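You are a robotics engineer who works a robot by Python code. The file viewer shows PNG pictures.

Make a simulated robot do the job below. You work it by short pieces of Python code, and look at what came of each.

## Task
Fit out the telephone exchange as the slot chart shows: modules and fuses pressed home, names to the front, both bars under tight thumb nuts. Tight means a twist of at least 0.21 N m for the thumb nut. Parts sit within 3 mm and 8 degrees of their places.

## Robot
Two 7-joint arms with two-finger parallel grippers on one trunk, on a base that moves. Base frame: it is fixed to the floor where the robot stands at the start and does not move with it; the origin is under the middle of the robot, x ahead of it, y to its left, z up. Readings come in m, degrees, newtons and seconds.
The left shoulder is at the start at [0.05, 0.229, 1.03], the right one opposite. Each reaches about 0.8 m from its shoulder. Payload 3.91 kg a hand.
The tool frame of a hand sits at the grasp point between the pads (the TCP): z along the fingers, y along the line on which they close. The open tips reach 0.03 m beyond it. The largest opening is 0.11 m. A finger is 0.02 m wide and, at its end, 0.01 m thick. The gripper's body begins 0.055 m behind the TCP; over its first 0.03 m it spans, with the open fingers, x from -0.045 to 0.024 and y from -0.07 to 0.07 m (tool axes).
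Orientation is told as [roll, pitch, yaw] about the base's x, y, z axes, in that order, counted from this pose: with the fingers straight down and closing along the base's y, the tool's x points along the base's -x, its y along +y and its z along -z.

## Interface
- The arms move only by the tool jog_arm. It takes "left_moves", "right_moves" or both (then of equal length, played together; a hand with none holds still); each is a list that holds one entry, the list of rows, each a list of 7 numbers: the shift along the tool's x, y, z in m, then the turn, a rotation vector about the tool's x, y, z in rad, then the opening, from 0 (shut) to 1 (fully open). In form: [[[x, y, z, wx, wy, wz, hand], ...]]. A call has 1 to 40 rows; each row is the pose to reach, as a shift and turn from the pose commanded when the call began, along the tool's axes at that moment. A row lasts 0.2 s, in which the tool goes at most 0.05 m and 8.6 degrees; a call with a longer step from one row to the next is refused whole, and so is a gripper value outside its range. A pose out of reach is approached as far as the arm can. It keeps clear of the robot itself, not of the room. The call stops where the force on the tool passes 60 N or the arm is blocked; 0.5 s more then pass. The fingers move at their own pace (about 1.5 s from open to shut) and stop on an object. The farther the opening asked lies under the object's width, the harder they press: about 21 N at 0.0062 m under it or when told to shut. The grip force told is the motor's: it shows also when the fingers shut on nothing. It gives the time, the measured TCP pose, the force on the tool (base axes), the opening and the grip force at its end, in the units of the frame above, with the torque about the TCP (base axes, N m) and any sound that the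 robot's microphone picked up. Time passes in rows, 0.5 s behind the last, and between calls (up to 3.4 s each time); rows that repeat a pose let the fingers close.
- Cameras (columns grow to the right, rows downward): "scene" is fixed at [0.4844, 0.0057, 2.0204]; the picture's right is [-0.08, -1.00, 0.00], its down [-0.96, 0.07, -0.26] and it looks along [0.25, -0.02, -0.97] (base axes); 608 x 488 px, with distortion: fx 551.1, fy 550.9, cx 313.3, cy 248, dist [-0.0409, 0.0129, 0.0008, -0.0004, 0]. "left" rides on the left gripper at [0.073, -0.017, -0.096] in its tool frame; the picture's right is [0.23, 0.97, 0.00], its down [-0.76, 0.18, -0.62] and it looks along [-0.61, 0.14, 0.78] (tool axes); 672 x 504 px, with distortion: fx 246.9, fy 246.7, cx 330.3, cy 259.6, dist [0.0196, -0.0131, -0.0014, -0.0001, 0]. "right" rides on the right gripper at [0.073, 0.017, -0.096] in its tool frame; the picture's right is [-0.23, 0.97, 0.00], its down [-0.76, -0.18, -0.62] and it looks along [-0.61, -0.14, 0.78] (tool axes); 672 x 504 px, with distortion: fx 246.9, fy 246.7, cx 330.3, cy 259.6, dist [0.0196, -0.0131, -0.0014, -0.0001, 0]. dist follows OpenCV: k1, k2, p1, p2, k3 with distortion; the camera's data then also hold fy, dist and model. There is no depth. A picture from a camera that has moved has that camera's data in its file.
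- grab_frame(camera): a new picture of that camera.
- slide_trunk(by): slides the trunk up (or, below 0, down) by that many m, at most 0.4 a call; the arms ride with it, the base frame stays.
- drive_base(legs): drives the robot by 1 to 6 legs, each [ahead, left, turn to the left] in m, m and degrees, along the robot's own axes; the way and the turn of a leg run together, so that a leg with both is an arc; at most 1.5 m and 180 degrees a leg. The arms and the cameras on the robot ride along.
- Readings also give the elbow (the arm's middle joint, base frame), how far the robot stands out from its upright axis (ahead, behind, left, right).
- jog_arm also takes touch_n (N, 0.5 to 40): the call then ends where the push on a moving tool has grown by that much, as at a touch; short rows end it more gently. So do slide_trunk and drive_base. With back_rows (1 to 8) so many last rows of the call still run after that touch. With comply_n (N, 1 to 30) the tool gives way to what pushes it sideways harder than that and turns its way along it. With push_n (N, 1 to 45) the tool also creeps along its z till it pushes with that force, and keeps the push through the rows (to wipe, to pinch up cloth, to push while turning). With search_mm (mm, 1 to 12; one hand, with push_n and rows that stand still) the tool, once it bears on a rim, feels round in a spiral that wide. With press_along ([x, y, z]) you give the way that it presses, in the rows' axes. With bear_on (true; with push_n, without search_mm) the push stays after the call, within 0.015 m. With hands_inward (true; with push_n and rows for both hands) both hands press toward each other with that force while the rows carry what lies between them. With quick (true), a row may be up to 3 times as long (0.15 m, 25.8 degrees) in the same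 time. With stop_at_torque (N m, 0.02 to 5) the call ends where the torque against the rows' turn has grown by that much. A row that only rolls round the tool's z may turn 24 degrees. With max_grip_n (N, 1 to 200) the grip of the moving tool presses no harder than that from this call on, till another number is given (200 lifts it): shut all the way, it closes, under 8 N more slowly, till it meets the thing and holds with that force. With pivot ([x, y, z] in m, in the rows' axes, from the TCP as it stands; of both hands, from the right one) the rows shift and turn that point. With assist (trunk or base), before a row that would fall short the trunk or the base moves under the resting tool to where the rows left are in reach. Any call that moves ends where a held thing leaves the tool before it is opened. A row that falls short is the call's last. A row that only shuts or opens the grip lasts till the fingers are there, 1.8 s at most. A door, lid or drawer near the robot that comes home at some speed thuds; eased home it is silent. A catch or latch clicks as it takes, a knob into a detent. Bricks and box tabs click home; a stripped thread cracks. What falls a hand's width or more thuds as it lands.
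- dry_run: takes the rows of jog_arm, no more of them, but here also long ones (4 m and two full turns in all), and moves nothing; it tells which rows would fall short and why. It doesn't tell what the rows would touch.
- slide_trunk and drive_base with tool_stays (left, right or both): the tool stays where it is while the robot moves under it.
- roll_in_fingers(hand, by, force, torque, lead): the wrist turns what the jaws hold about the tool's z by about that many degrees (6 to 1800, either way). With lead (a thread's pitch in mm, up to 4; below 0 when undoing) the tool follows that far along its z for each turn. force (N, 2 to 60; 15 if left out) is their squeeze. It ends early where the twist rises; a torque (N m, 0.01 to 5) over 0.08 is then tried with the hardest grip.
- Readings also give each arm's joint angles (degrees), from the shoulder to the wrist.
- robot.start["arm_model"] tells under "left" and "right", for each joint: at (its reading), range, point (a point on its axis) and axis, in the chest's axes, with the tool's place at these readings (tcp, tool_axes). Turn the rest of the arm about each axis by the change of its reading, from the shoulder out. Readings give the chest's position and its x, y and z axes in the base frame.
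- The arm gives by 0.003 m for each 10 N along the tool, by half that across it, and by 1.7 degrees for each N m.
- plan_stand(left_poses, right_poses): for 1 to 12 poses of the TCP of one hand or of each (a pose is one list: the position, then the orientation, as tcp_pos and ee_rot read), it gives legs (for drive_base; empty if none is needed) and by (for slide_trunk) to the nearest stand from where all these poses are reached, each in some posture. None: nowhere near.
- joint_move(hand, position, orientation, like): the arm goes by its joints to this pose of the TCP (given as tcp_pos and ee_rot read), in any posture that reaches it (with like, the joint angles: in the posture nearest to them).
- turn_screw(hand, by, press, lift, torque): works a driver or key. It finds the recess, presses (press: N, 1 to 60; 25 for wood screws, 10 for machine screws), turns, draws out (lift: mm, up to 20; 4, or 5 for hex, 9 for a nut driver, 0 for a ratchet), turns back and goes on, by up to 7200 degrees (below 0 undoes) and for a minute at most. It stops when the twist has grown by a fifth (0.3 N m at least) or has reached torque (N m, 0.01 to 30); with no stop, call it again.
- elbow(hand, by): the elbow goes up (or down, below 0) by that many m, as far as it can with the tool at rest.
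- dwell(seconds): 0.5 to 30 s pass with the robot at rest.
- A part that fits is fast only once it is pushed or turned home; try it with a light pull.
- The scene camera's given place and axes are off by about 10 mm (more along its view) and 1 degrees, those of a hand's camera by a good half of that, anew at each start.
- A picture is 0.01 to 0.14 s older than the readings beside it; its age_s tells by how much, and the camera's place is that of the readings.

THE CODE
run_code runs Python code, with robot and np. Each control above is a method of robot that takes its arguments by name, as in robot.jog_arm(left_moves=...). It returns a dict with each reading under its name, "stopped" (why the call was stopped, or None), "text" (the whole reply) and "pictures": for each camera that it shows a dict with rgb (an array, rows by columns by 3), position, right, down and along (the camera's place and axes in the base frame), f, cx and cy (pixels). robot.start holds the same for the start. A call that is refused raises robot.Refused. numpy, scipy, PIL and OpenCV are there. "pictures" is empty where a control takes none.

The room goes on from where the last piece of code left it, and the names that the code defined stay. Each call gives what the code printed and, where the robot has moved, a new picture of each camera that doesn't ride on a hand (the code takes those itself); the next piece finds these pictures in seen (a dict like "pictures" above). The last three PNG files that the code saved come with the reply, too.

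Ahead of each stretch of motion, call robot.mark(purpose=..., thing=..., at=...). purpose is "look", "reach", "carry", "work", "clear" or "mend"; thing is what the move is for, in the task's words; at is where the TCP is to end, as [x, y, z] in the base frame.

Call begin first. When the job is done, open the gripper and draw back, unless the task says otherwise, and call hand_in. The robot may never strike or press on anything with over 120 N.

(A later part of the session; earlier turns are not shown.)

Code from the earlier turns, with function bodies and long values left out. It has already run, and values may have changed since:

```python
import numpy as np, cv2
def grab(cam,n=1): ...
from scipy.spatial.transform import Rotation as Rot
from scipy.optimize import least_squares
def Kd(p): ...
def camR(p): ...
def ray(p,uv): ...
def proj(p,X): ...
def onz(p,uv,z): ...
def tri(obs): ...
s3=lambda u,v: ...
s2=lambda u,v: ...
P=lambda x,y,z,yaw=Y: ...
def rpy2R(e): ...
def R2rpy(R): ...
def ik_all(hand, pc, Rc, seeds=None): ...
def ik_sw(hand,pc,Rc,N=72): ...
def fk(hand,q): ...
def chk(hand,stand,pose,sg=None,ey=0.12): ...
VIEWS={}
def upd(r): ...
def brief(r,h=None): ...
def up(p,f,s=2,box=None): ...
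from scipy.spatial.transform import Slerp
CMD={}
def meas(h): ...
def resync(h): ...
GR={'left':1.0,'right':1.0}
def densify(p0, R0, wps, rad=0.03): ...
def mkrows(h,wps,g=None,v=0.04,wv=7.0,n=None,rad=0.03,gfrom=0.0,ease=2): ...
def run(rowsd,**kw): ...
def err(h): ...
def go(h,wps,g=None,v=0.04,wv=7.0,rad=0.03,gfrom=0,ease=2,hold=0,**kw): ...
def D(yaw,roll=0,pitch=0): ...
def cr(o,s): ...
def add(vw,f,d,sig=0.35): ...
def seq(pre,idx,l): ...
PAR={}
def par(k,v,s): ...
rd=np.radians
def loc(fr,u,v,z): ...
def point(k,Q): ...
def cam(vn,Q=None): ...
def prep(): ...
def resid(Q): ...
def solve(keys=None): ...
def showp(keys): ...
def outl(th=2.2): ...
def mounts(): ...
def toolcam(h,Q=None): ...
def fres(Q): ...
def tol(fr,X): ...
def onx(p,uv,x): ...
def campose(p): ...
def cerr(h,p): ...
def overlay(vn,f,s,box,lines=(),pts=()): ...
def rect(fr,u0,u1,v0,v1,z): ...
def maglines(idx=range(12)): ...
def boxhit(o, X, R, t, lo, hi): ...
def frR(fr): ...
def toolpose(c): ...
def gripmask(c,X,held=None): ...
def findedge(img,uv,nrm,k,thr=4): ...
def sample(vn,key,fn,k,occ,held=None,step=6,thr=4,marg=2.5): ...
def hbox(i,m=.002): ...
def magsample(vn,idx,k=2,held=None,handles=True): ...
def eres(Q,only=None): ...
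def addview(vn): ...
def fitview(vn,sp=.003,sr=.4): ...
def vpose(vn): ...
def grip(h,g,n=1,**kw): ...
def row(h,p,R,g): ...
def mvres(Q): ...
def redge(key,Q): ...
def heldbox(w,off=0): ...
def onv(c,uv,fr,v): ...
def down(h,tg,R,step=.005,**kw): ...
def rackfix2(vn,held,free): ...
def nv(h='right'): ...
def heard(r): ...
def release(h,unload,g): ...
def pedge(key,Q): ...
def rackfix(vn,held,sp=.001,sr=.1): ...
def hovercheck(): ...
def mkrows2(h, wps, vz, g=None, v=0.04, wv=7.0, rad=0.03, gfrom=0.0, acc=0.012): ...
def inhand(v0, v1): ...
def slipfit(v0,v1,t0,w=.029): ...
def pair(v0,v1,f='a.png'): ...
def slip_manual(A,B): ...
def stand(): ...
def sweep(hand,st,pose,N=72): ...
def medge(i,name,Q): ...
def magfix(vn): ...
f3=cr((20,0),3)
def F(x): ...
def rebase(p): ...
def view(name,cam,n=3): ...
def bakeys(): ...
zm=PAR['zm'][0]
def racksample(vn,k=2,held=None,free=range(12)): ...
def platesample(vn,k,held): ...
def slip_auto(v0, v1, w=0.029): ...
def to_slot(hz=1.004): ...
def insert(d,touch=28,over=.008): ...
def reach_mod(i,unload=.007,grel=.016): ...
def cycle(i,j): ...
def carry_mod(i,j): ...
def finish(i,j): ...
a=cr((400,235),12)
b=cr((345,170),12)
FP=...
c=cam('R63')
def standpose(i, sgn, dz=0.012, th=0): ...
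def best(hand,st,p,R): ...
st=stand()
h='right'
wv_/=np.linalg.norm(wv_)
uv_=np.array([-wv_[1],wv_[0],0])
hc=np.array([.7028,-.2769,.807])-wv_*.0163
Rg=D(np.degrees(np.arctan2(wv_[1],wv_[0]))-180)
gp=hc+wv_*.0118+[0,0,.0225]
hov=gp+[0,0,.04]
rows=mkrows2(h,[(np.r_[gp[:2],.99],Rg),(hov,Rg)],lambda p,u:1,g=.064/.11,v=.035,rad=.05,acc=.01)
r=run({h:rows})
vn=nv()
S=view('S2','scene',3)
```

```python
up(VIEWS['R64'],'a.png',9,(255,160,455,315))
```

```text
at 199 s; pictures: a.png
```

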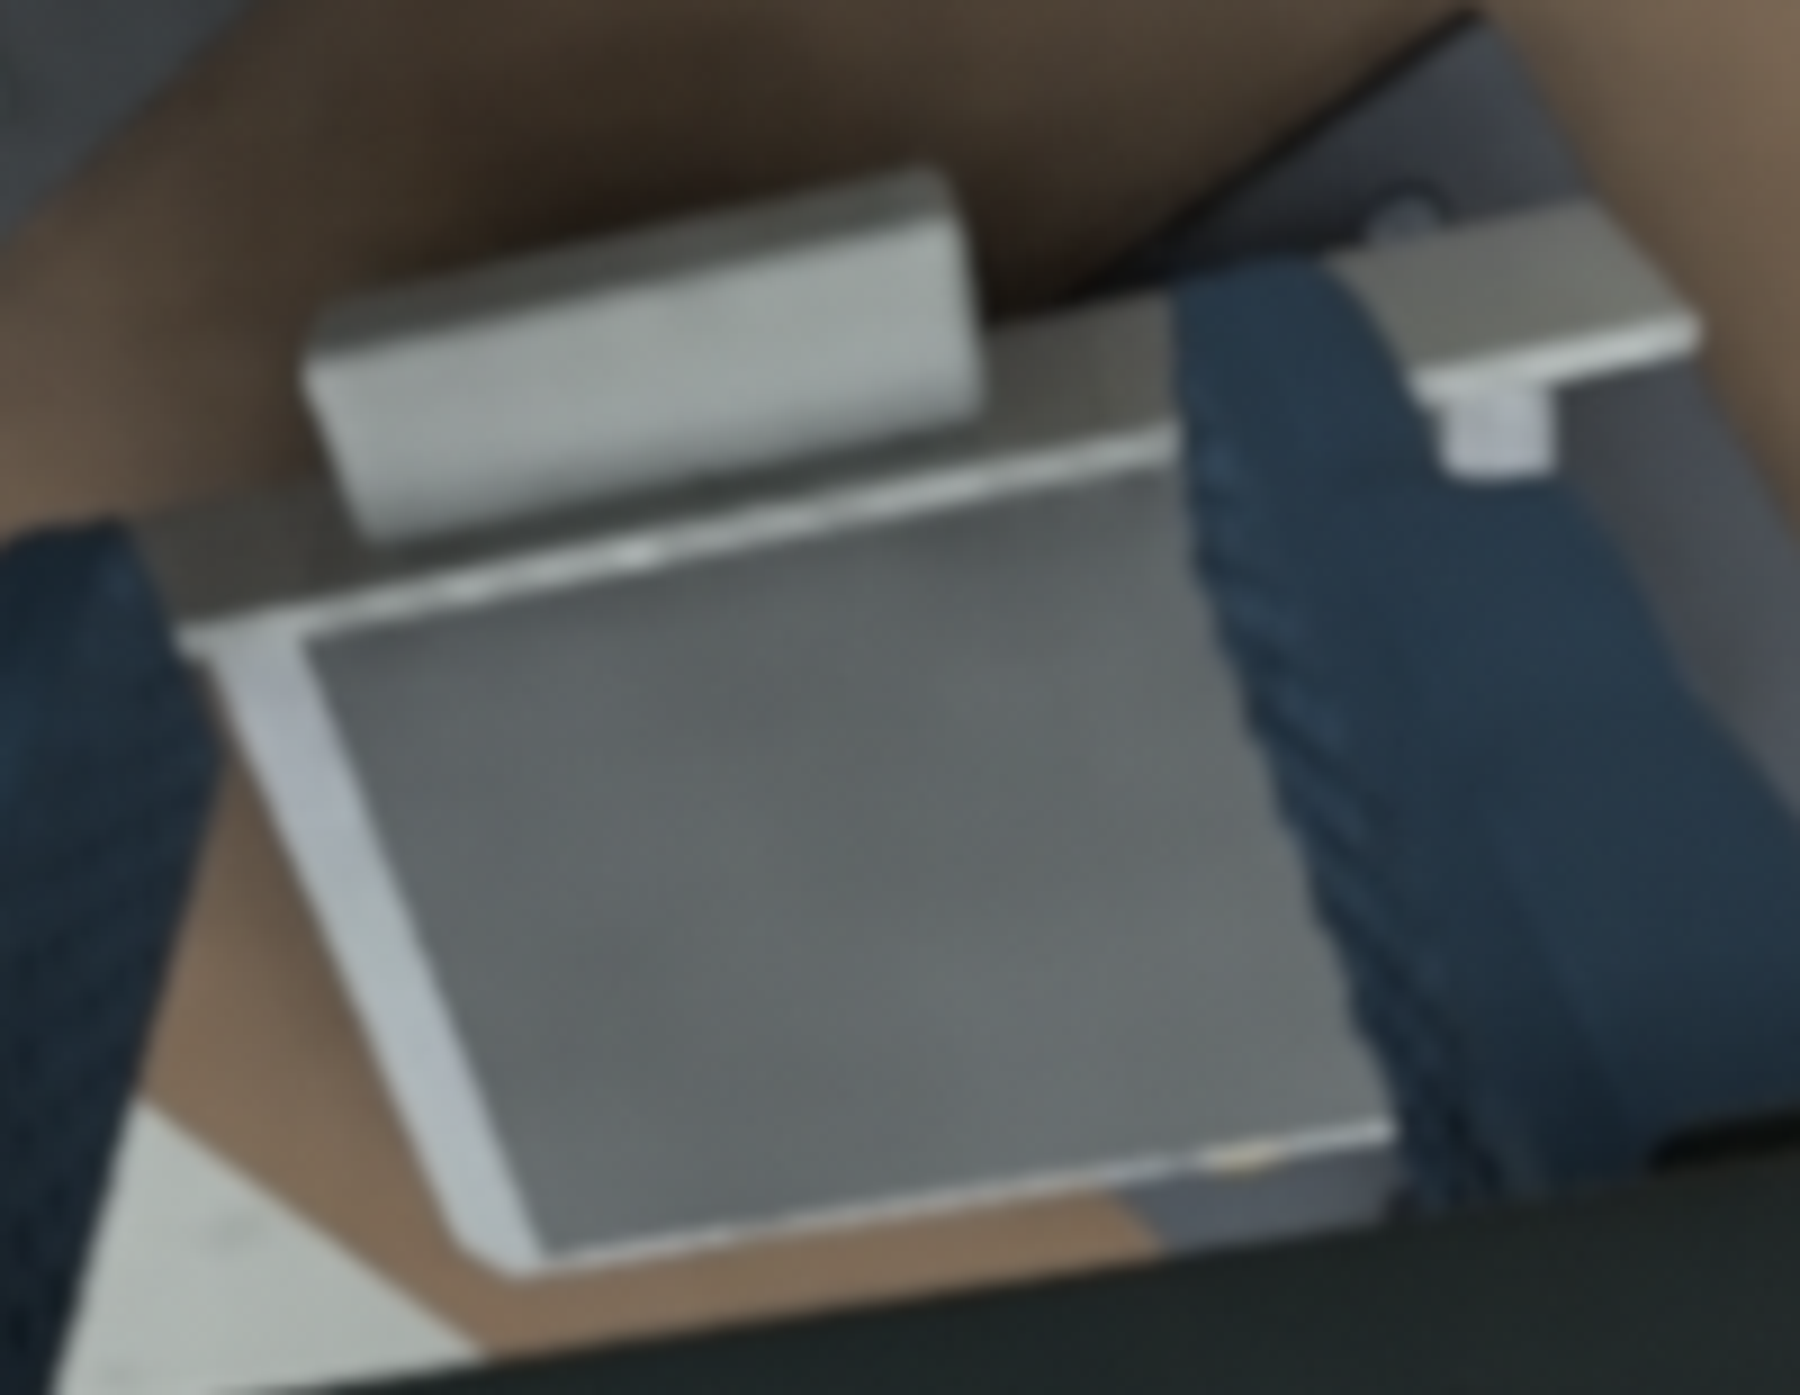

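```python
c9=cr((255,160),9)
FOBS=[('S1','pF',a(680,265)),('R63','pF',b(605,352)),('S1','pB',a(426,889)),('R63','pB',b(262,1143)),('R63','pFl',b(566,278)),('R64','pFl',c9(1588,198)),('R64','pF',c9(1698,326)),
('S1','hF',a(487,480)),('R63','hF',b(303,652)),('R64','hF',c9(956,212)),('S1','hB',a(393,716)),('R63','hB',b(190,957)),('R64','hB',c9(301,368)),('R64','hF0',c9(985,410)),('R64','hB0',c9(371,548)),('R64','hFl',c9(938,160)),
('S1','bFb',a(1048,517)),('R63','bFb',b(1138,590)),('S1','bBb',a(873,965)),('R63','bBb',b(820,1133)),('R64','bBb',c9(543,1255)),
('S1','cB',a(897,1015)),('R63','cB',b(838,1147)),('R64','cB',c9(516,1282)),('S1','cF',a(1082,512)),('R63','cF',b(1203,548))]
def fpts(d):
    bu,bv,bw,cu,cw,h0,h1=d
    return {'pF':(-.062,.012,-.0012),'pB':(.062,.012,-.0012),'pFl':(-.062,-.012,0),'hF':(h0,.0055,.0163),'hB':(h1,.0055,.0163),'hF0':(h0,.0055,0),'hB0':(h1,.0055,0),'hFl':(h0,-.0055,.0163),
     'bFb':(-bu,bv,bw),'bBb':(bu,bv,bw),'cB':(cu,.001,cw),'cF':(-cu,.001,cw)}
Rm0=np.c_[uv_,np.cross(wv_,uv_),wv_];t0=hc-uv_*.0125;d0=np.array([.046,.008,-.08,.051,-.085,-.012,.037])
addview('R64');PAR['v_R63'][:]=0
def F(x):
    x=x*1e-3;R=Rot.from_rotvec(x[3:6]).as_matrix()@Rm0;t=t0+x[:3];P_=fpts(d0+x[6:13]);Q=dict(PAR);Q['v_R63']=x[13:19];Q['v_R64']=x[19:25]
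    cs={v:cam(v,Q) for v in('S1','R63','R64')};o=[(proj(cs[v],R@P_[k]+t)[0]-uv)/.5 for v,k,uv in FOBS]
    o+=[(proj(cs['R63'],PAR['nutC'])[0]-b(1505,492))/.7,(proj(cs['R63'],point('stBL',PAR))[0]-s2(36,603))/1.,(proj(cs['R64'],point('stFR',PAR))[0]-f3(140,722))/1.5]
    return np.r_[np.concatenate(o),x[6:13]/np.array([.003]*5+[.001]*2),x[13:]/np.array(([.0007]*3+[rd(.1)]*3)*2)]
o=least_squares(F,np.zeros(25));x=o.x*1e-3;FR=Rot.from_rotvec(x[3:6]).as_matrix()@Rm0;Ft=t0+x[:3];FD=d0+x[6:13]
print(np.sqrt(np.mean(o.fun**2)),Ft,'\n',FR,FD,x[13:]*1e3);PAR['v_R63']=x[13:19];PAR['v_R64']=x[19:25]
t,R=vpose('R64');print('tool in module',FR.T@(t-Ft),'\n',FR.T@R, t-CMD[h][0])
```

```text
0.8073295751353355 [ 0.7061 -0.2983  0.8052] 
 [[-0.8877  0.0035  0.4605]
 [ 0.4603  0.0316  0.8872]
 [-0.0115  0.9995 -0.0297]] [ 0.0457  0.0052 -0.0811  0.051  -0.0882 -0.0121  0.0375] [ 0.2503 -0.6259 -0.1008 -0.5271 -0.6452  1.3546  0.4965 -0.8324 -0.0444  0.2383 -0.5453  0.0584]
tool in module [0.0099 0.0653 0.0104] 
 [[-0.005  -1.      0.0041]
 [ 0.0301 -0.0043 -0.9995]
 [ 0.9995 -0.0049  0.0301]] [ 0.0016 -0.0017  0.0006]
at 199 s; pictures: none, as the robot has not moved
```

```python
p,R=CMD[h];CMD[h]=(p+[.0011,-.0012,.0004],R)
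gp=Ft+FR@np.array([.0127,0,.012]);gp[2]+=.0224
Rg=D(np.degrees(np.arctan2(FR[1,2],FR[0,2]))-180)
p0=CMD[h][0];rows=[row(h,[gp[0],gp[1],z],Rg,GR[h]) for z in np.linspace(p0[2],gp[2],10)[1:]]
r=run({h:rows},touch_n=4);brief(r,h);print(err(h))
vn=nv();print(vn);up(VIEWS[vn],'a.png',6,(200,130,500,330))
if not r['stopped']:
    r=grip(h,0.);vn=nv();print(vn);up(VIEWS[vn],'b.png',6,(200,130,500,330))
```

```text
t=201.5 stop=None
 right: p=[0.6994, -0.2806, 0.8257] e=[0.2, 0.1, -117.2] F=[-0.6, 0.1, -0.2] T=[-0.01, 0.04, -0.02] w=0.0647 g=0.1 q=[92.1, 78.7, -129.2, 132.8, -117.2, 63.4, 17.6]
(array([-0.91,  1.24, -1.39]), array([-0.  , -0.22,  0.23]))
R65
t=202.6 stop=None
 right: p=[0.6994, -0.2806, 0.8258] e=[0.2, 0.0, -117.2] F=[1.0, 1.3, 1.1] T=[-0.01, 0.0, -0.02] w=0.0492 g=21.3 q=[92.1, 78.8, -129.2, 132.8, -117.2, 63.4, 17.5]
R66
at 203 s; pictures: scene, a.png, b.png
```

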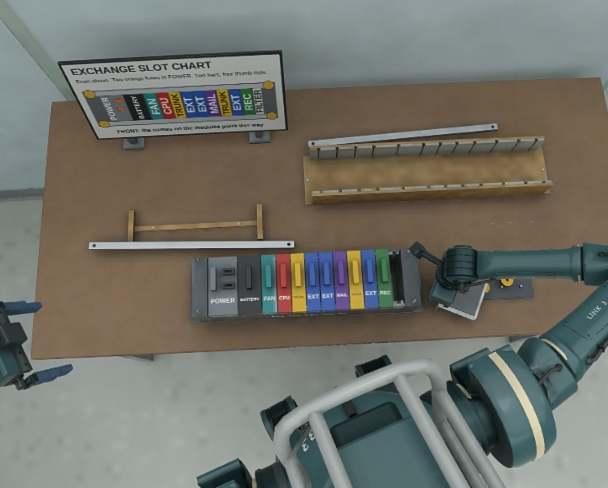

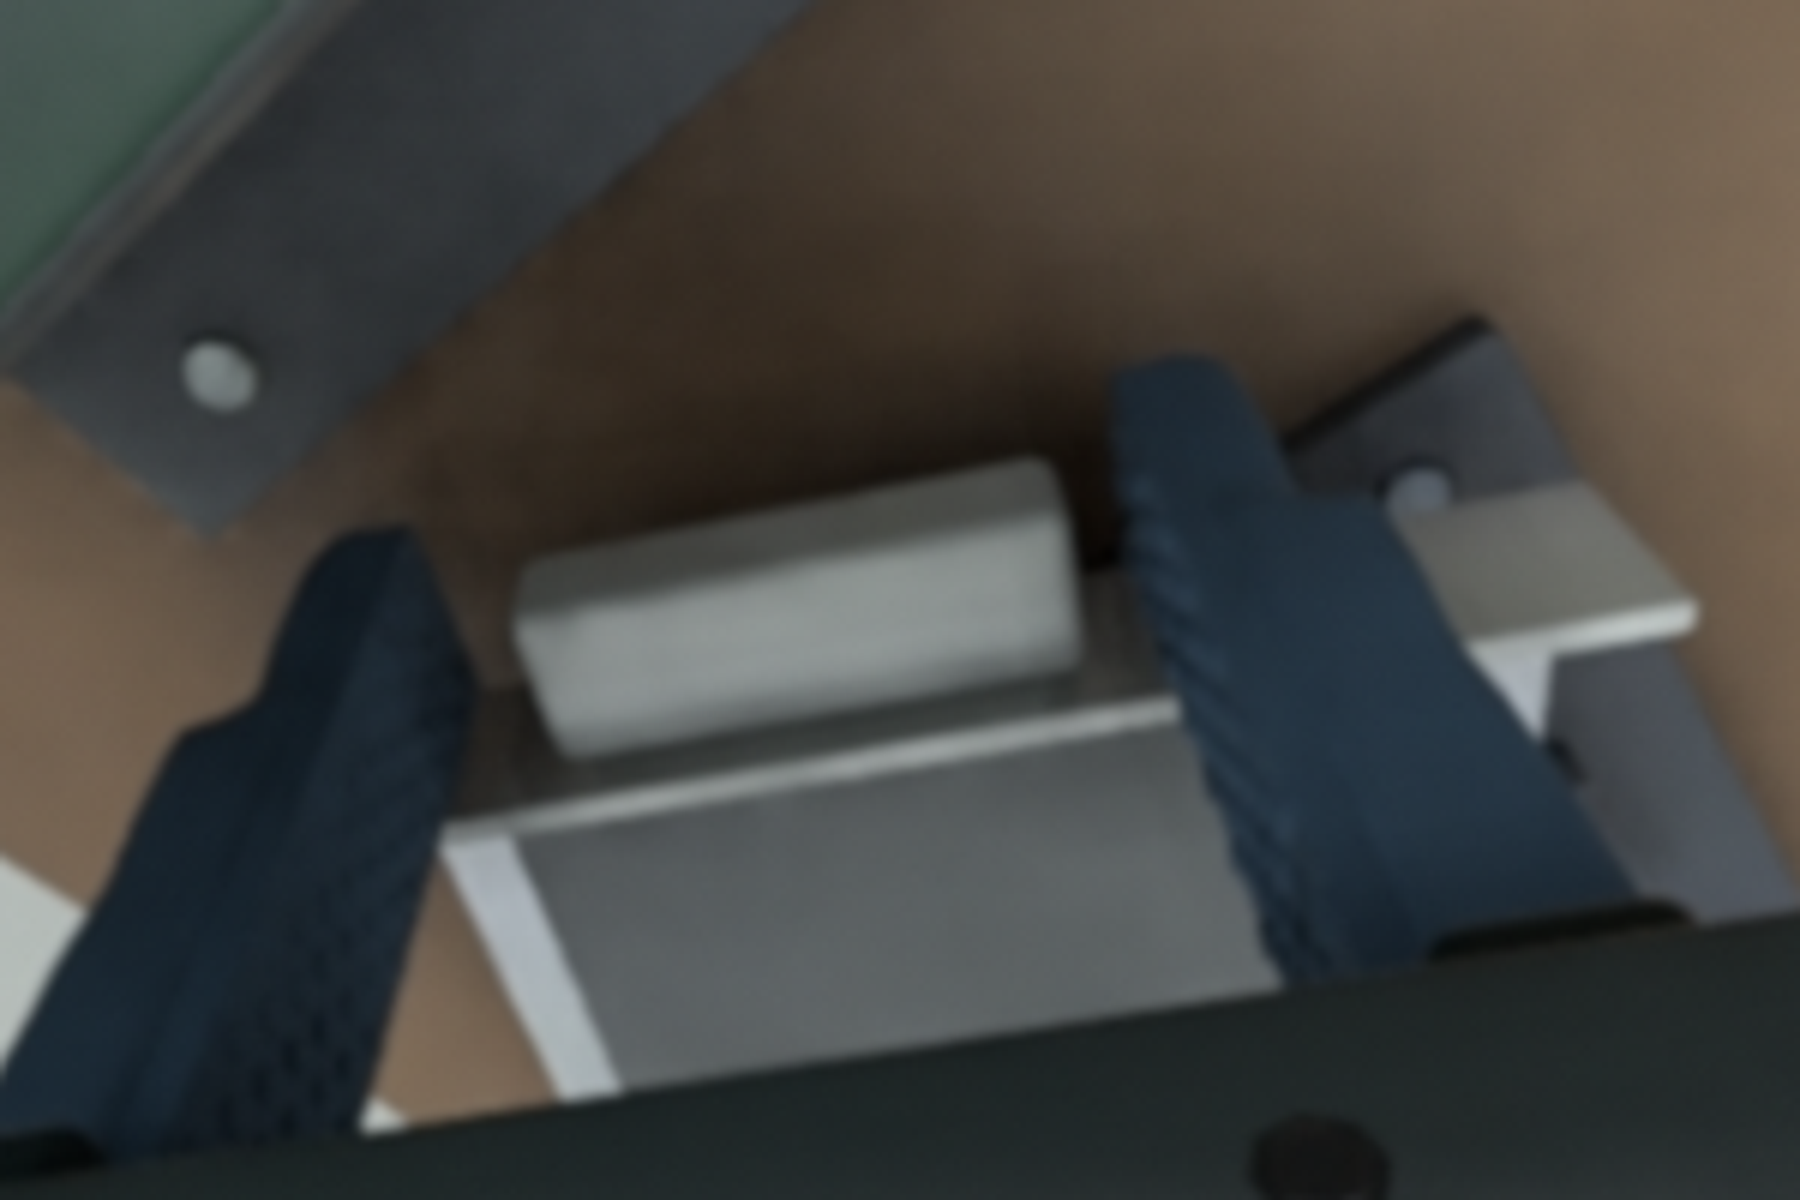

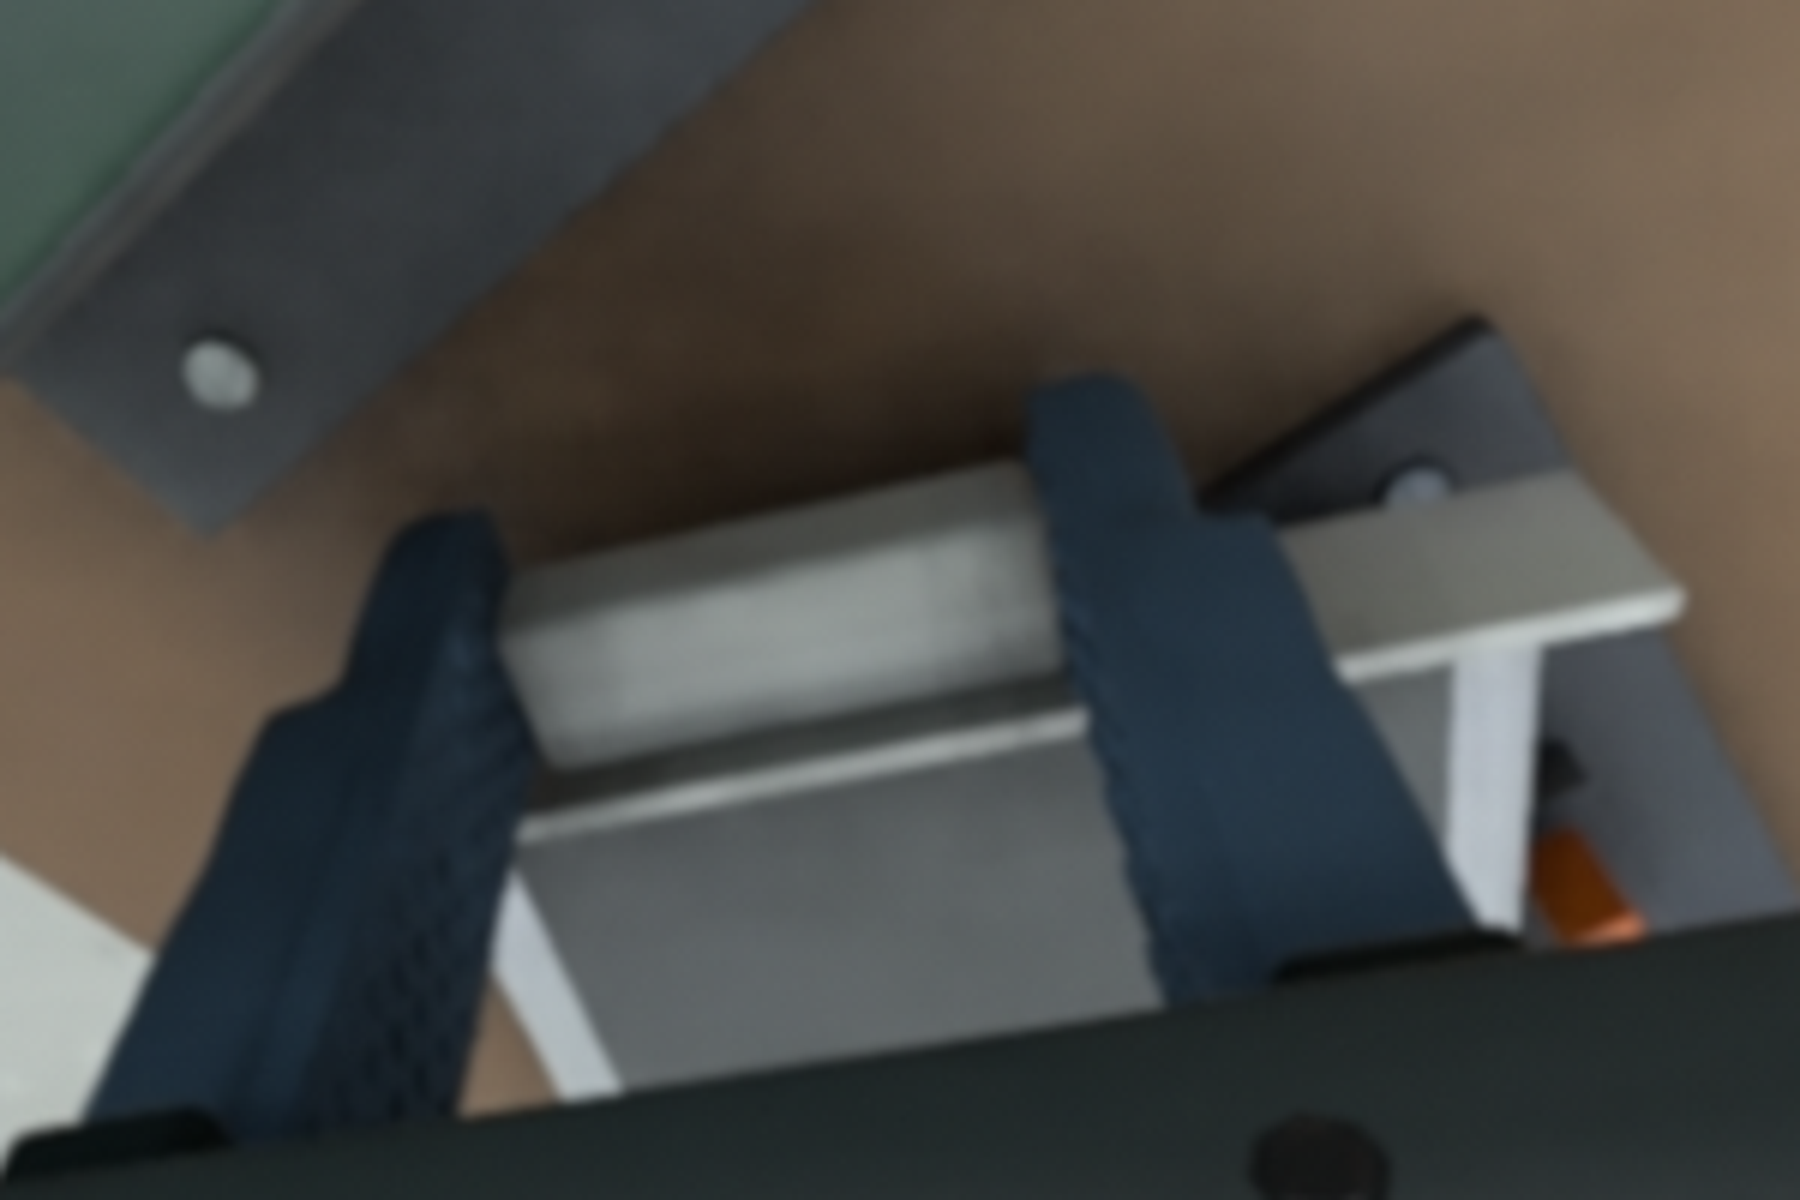

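```python
robot.mark(purpose='mend',thing='FILTER module',at=standpose(2,1,.012)[0].tolist())
r=down(h,CMD[h][0]+[0,0,.035],CMD[h][1],touch_n=8)
vn=nv();print(vn);up(VIEWS[vn],'a.png',6,(200,130,500,330))
pS,RS=standpose(2,1,dz=.066)
p0,R0_=CMD[h]
sl=Slerp([0,1],Rot.from_matrix([R0_,RS]))
wps=[(np.r_[p0[:2]+[.005,0],.95],R0_),(np.array([.86,-.21,.985]),sl(.6).as_matrix()),(np.r_[pS[:2],.985],RS),(pS,RS)]
rowsF=mkrows2(h,wps,lambda p,u:1,v=.02,wv=4.5,rad=[.04,.05,.025],acc=.004)
print(len(rowsF),robot.dry_run(right_moves=[rowsF])['text'])
```

```text
t=204.6 stop=None
 right: p=[0.6988, -0.2806, 0.8624] e=[0.2, 0.1, -117.2] F=[-0.4, -0.2, -1.1] T=[0.04, 0.0, -0.03] w=0.0492 g=20.8 q=[96.0, 82.6, -125.5, 136.5, -112.1, 69.5, 14.7]
 meas-cmd [-1.51  1.24  0.31] [-0.   -0.22  0.23]
R67
32 every row is in reach
at 205 s; pictures: scene, a.png
```

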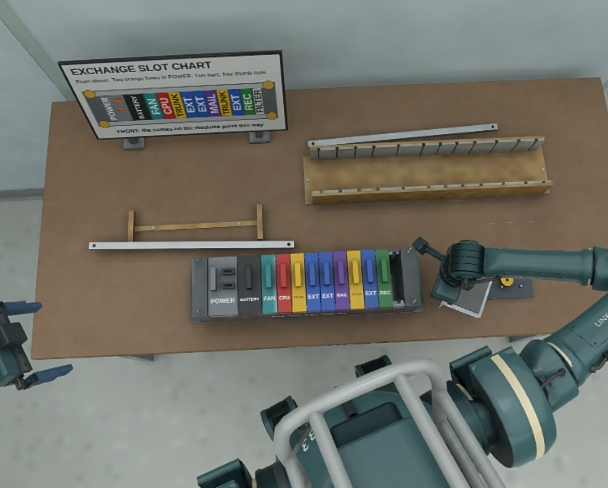

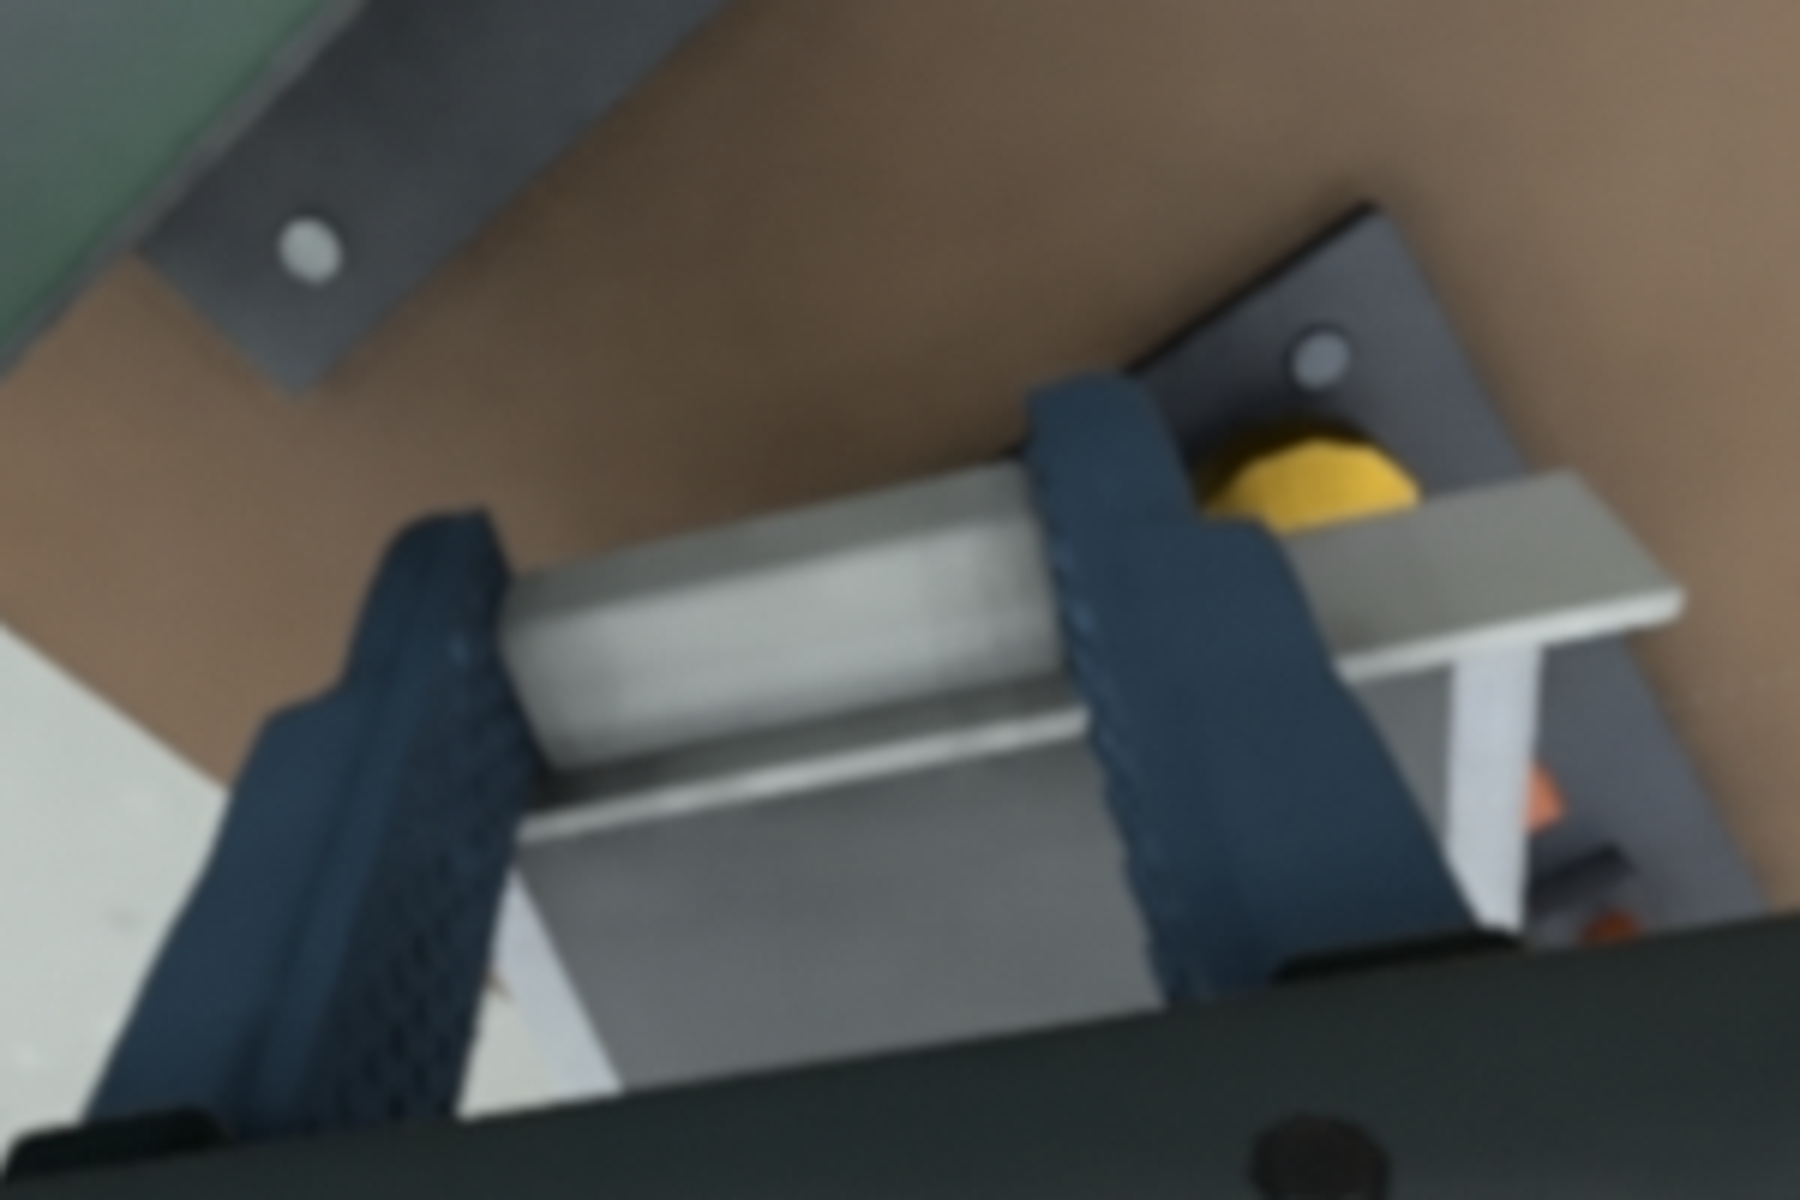

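```python
c6=cr((200,130),6);tc=toolcam('right')
tg_,Rg_=np.array(VIEWS['R66']['tcp'])+[.0003,-.0006,0],rpy2R(VIEWS['R66']['ee'])
Rh0=Rg_.T@FR;th0=Rg_.T@(Ft-tg_);P_=fpts(FD)
def linedist(c,A,B,uv):
    q=proj(c,np.linspace(A,B,200));k=np.argmin(np.linalg.norm(q-uv,axis=1));k=min(max(k,1),198);d=q[k+1]-q[k-1];d/=np.linalg.norm(d);return (uv-q[k])@np.array([-d[1],d[0]])
LN=[((-.055,.001,0),(-.055,.001,-.08),[(1540,655),(1522,920)]),((-FD[0],FD[1],0),(-FD[0],FD[1],-.08),[(1453,665),(1448,850)]),((FD[0],FD[1],0),(FD[0],FD[1],-.08),[(515,850),(622,1088)]),((.055,.001,0),(.055,.001,-.08),[(493,965),(567,1100)]),
 ((-.062,.012,-.0012),(.062,.012,-.0012),[(530,829),(1080,719),(1345,669)]),((-.012,-.0055,.0163),(.037,-.0055,.0163),[(520,573),(1015,458)]),((-.012,.0055,.0163),(.037,.0055,.0163),[(560,622),(980,522)])]
def F(x):
    x=x*1e-3;R=Rot.from_rotvec(x[3:]).as_matrix()@Rh0;t=th0+x[:3]
    o=[(proj(tc,R@P_[k]+t)[0]-c6(*uv))/.5 for k,uv in(('pF',(1686,598)),('pFl',(1572,468)),('hB0',(553,772)))]
    o+=[[linedist(tc,R@A+t,R@B+t,np.array(c6(*uv)))/.4 for uv in us] for A,B,us in LN]
    return np.r_[np.concatenate(o),x/np.array([.003,.003,.001,rd(.7),rd(.7),rd(3)])]
o=least_squares(F,np.zeros(6));x=o.x*1e-3;Rh=Rot.from_rotvec(x[3:]).as_matrix()@Rh0;th=th0+x[:3];print(o.x,np.round(o.fun,1));print(th,'\n',Rh)
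# module upright in holder slot 2, name to the back
Rmod=frR(PAR['mag'])[0]@np.diag([-1.,-1,1]);RS=Rmod@Rh.T
def standtcp(dz): return loc(PAR['mag'],0,PAR['mv'][2],zm+dz)-RS@th
pS=standtcp(.064);print(pS,R2rpy(RS),RS)
p,R=CMD[h];CMD[h]=(p+[-.0007,.0006,0],R)
p0,R0_=CMD[h];sl=Slerp([0,1],Rot.from_matrix([R0_,RS]))
wps=[(np.r_[p0[:2]+[.005,0],.94],R0_),(np.array([.86,-.21,.975]),sl(.6).as_matrix()),(np.r_[pS[:2],.975],RS),(pS,RS)]
rowsF=mkrows2(h,wps,lambda p,u:1,v=.016,wv=4,rad=[.04,.05,.025],acc=.004)
tx=robot.dry_run(right_moves=[rowsF])['text'];print(len(rowsF),tx)
```

```text
[  0.1317  -0.3977   0.541    0.6555  -5.521  -27.0387] [ 0.5  0.7 -0.8 -1.8  1.8  0.1 -0.3  0.7 -0.5  0.2 -2.   0.1  1.2 -0.7 -0.3  0.5 -0.4 -0.5  0.7 -1.5  1.7  0.  -0.1  0.5  0.1 -0.5 -0.5]
[-0.0122  0.013   0.0212] 
 [[-0.0234  0.035   0.9991]
 [-0.9997 -0.0081 -0.0231]
 [ 0.0073 -0.9994  0.0352]]
[ 0.9655 -0.1455  0.9505] [-146.6839   87.5872  122.7094] [[ 0.0227  0.9997  0.011 ]
 [-0.0354 -0.0102  0.9993]
 [ 0.9991 -0.0231  0.0352]]
35 every row is in reach
at 205 s; pictures: scene
```

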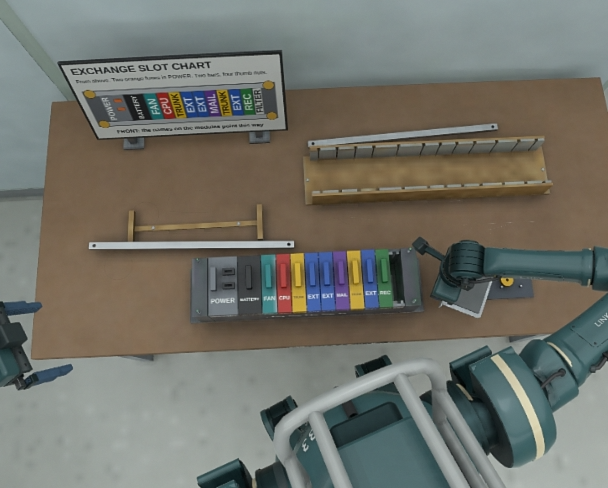

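```python
r=run({h:rowsF});brief(r,h);heard(r);print(err(h))
vn=nv();print(vn);up(VIEWS[vn],'a.png',3,(20,0,660,360))
S=view('S3','scene',8);up(S,'b.png',12,(300,105,450,225));view('L8','left');up(VIEWS['L8'],'c.png',12,(250,220,380,330))
```

```text
t=212.0 stop=None
 right: p=[0.965, -0.1454, 0.952] e=[-147.2, 87.8, 122.1] F=[0.1, -0.2, 0.2] T=[-0.01, 0.01, -0.02] w=0.0491 g=21.0 q=[65.6, 52.3, -94.4, 58.5, 14.9, 66.8, -120.4]
(array([-0.46,  0.07,  1.52]), array([-0.17, -0.13, -0.09]))
R68
at 212 s; pictures: scene, a.png, b.png, c.png
```

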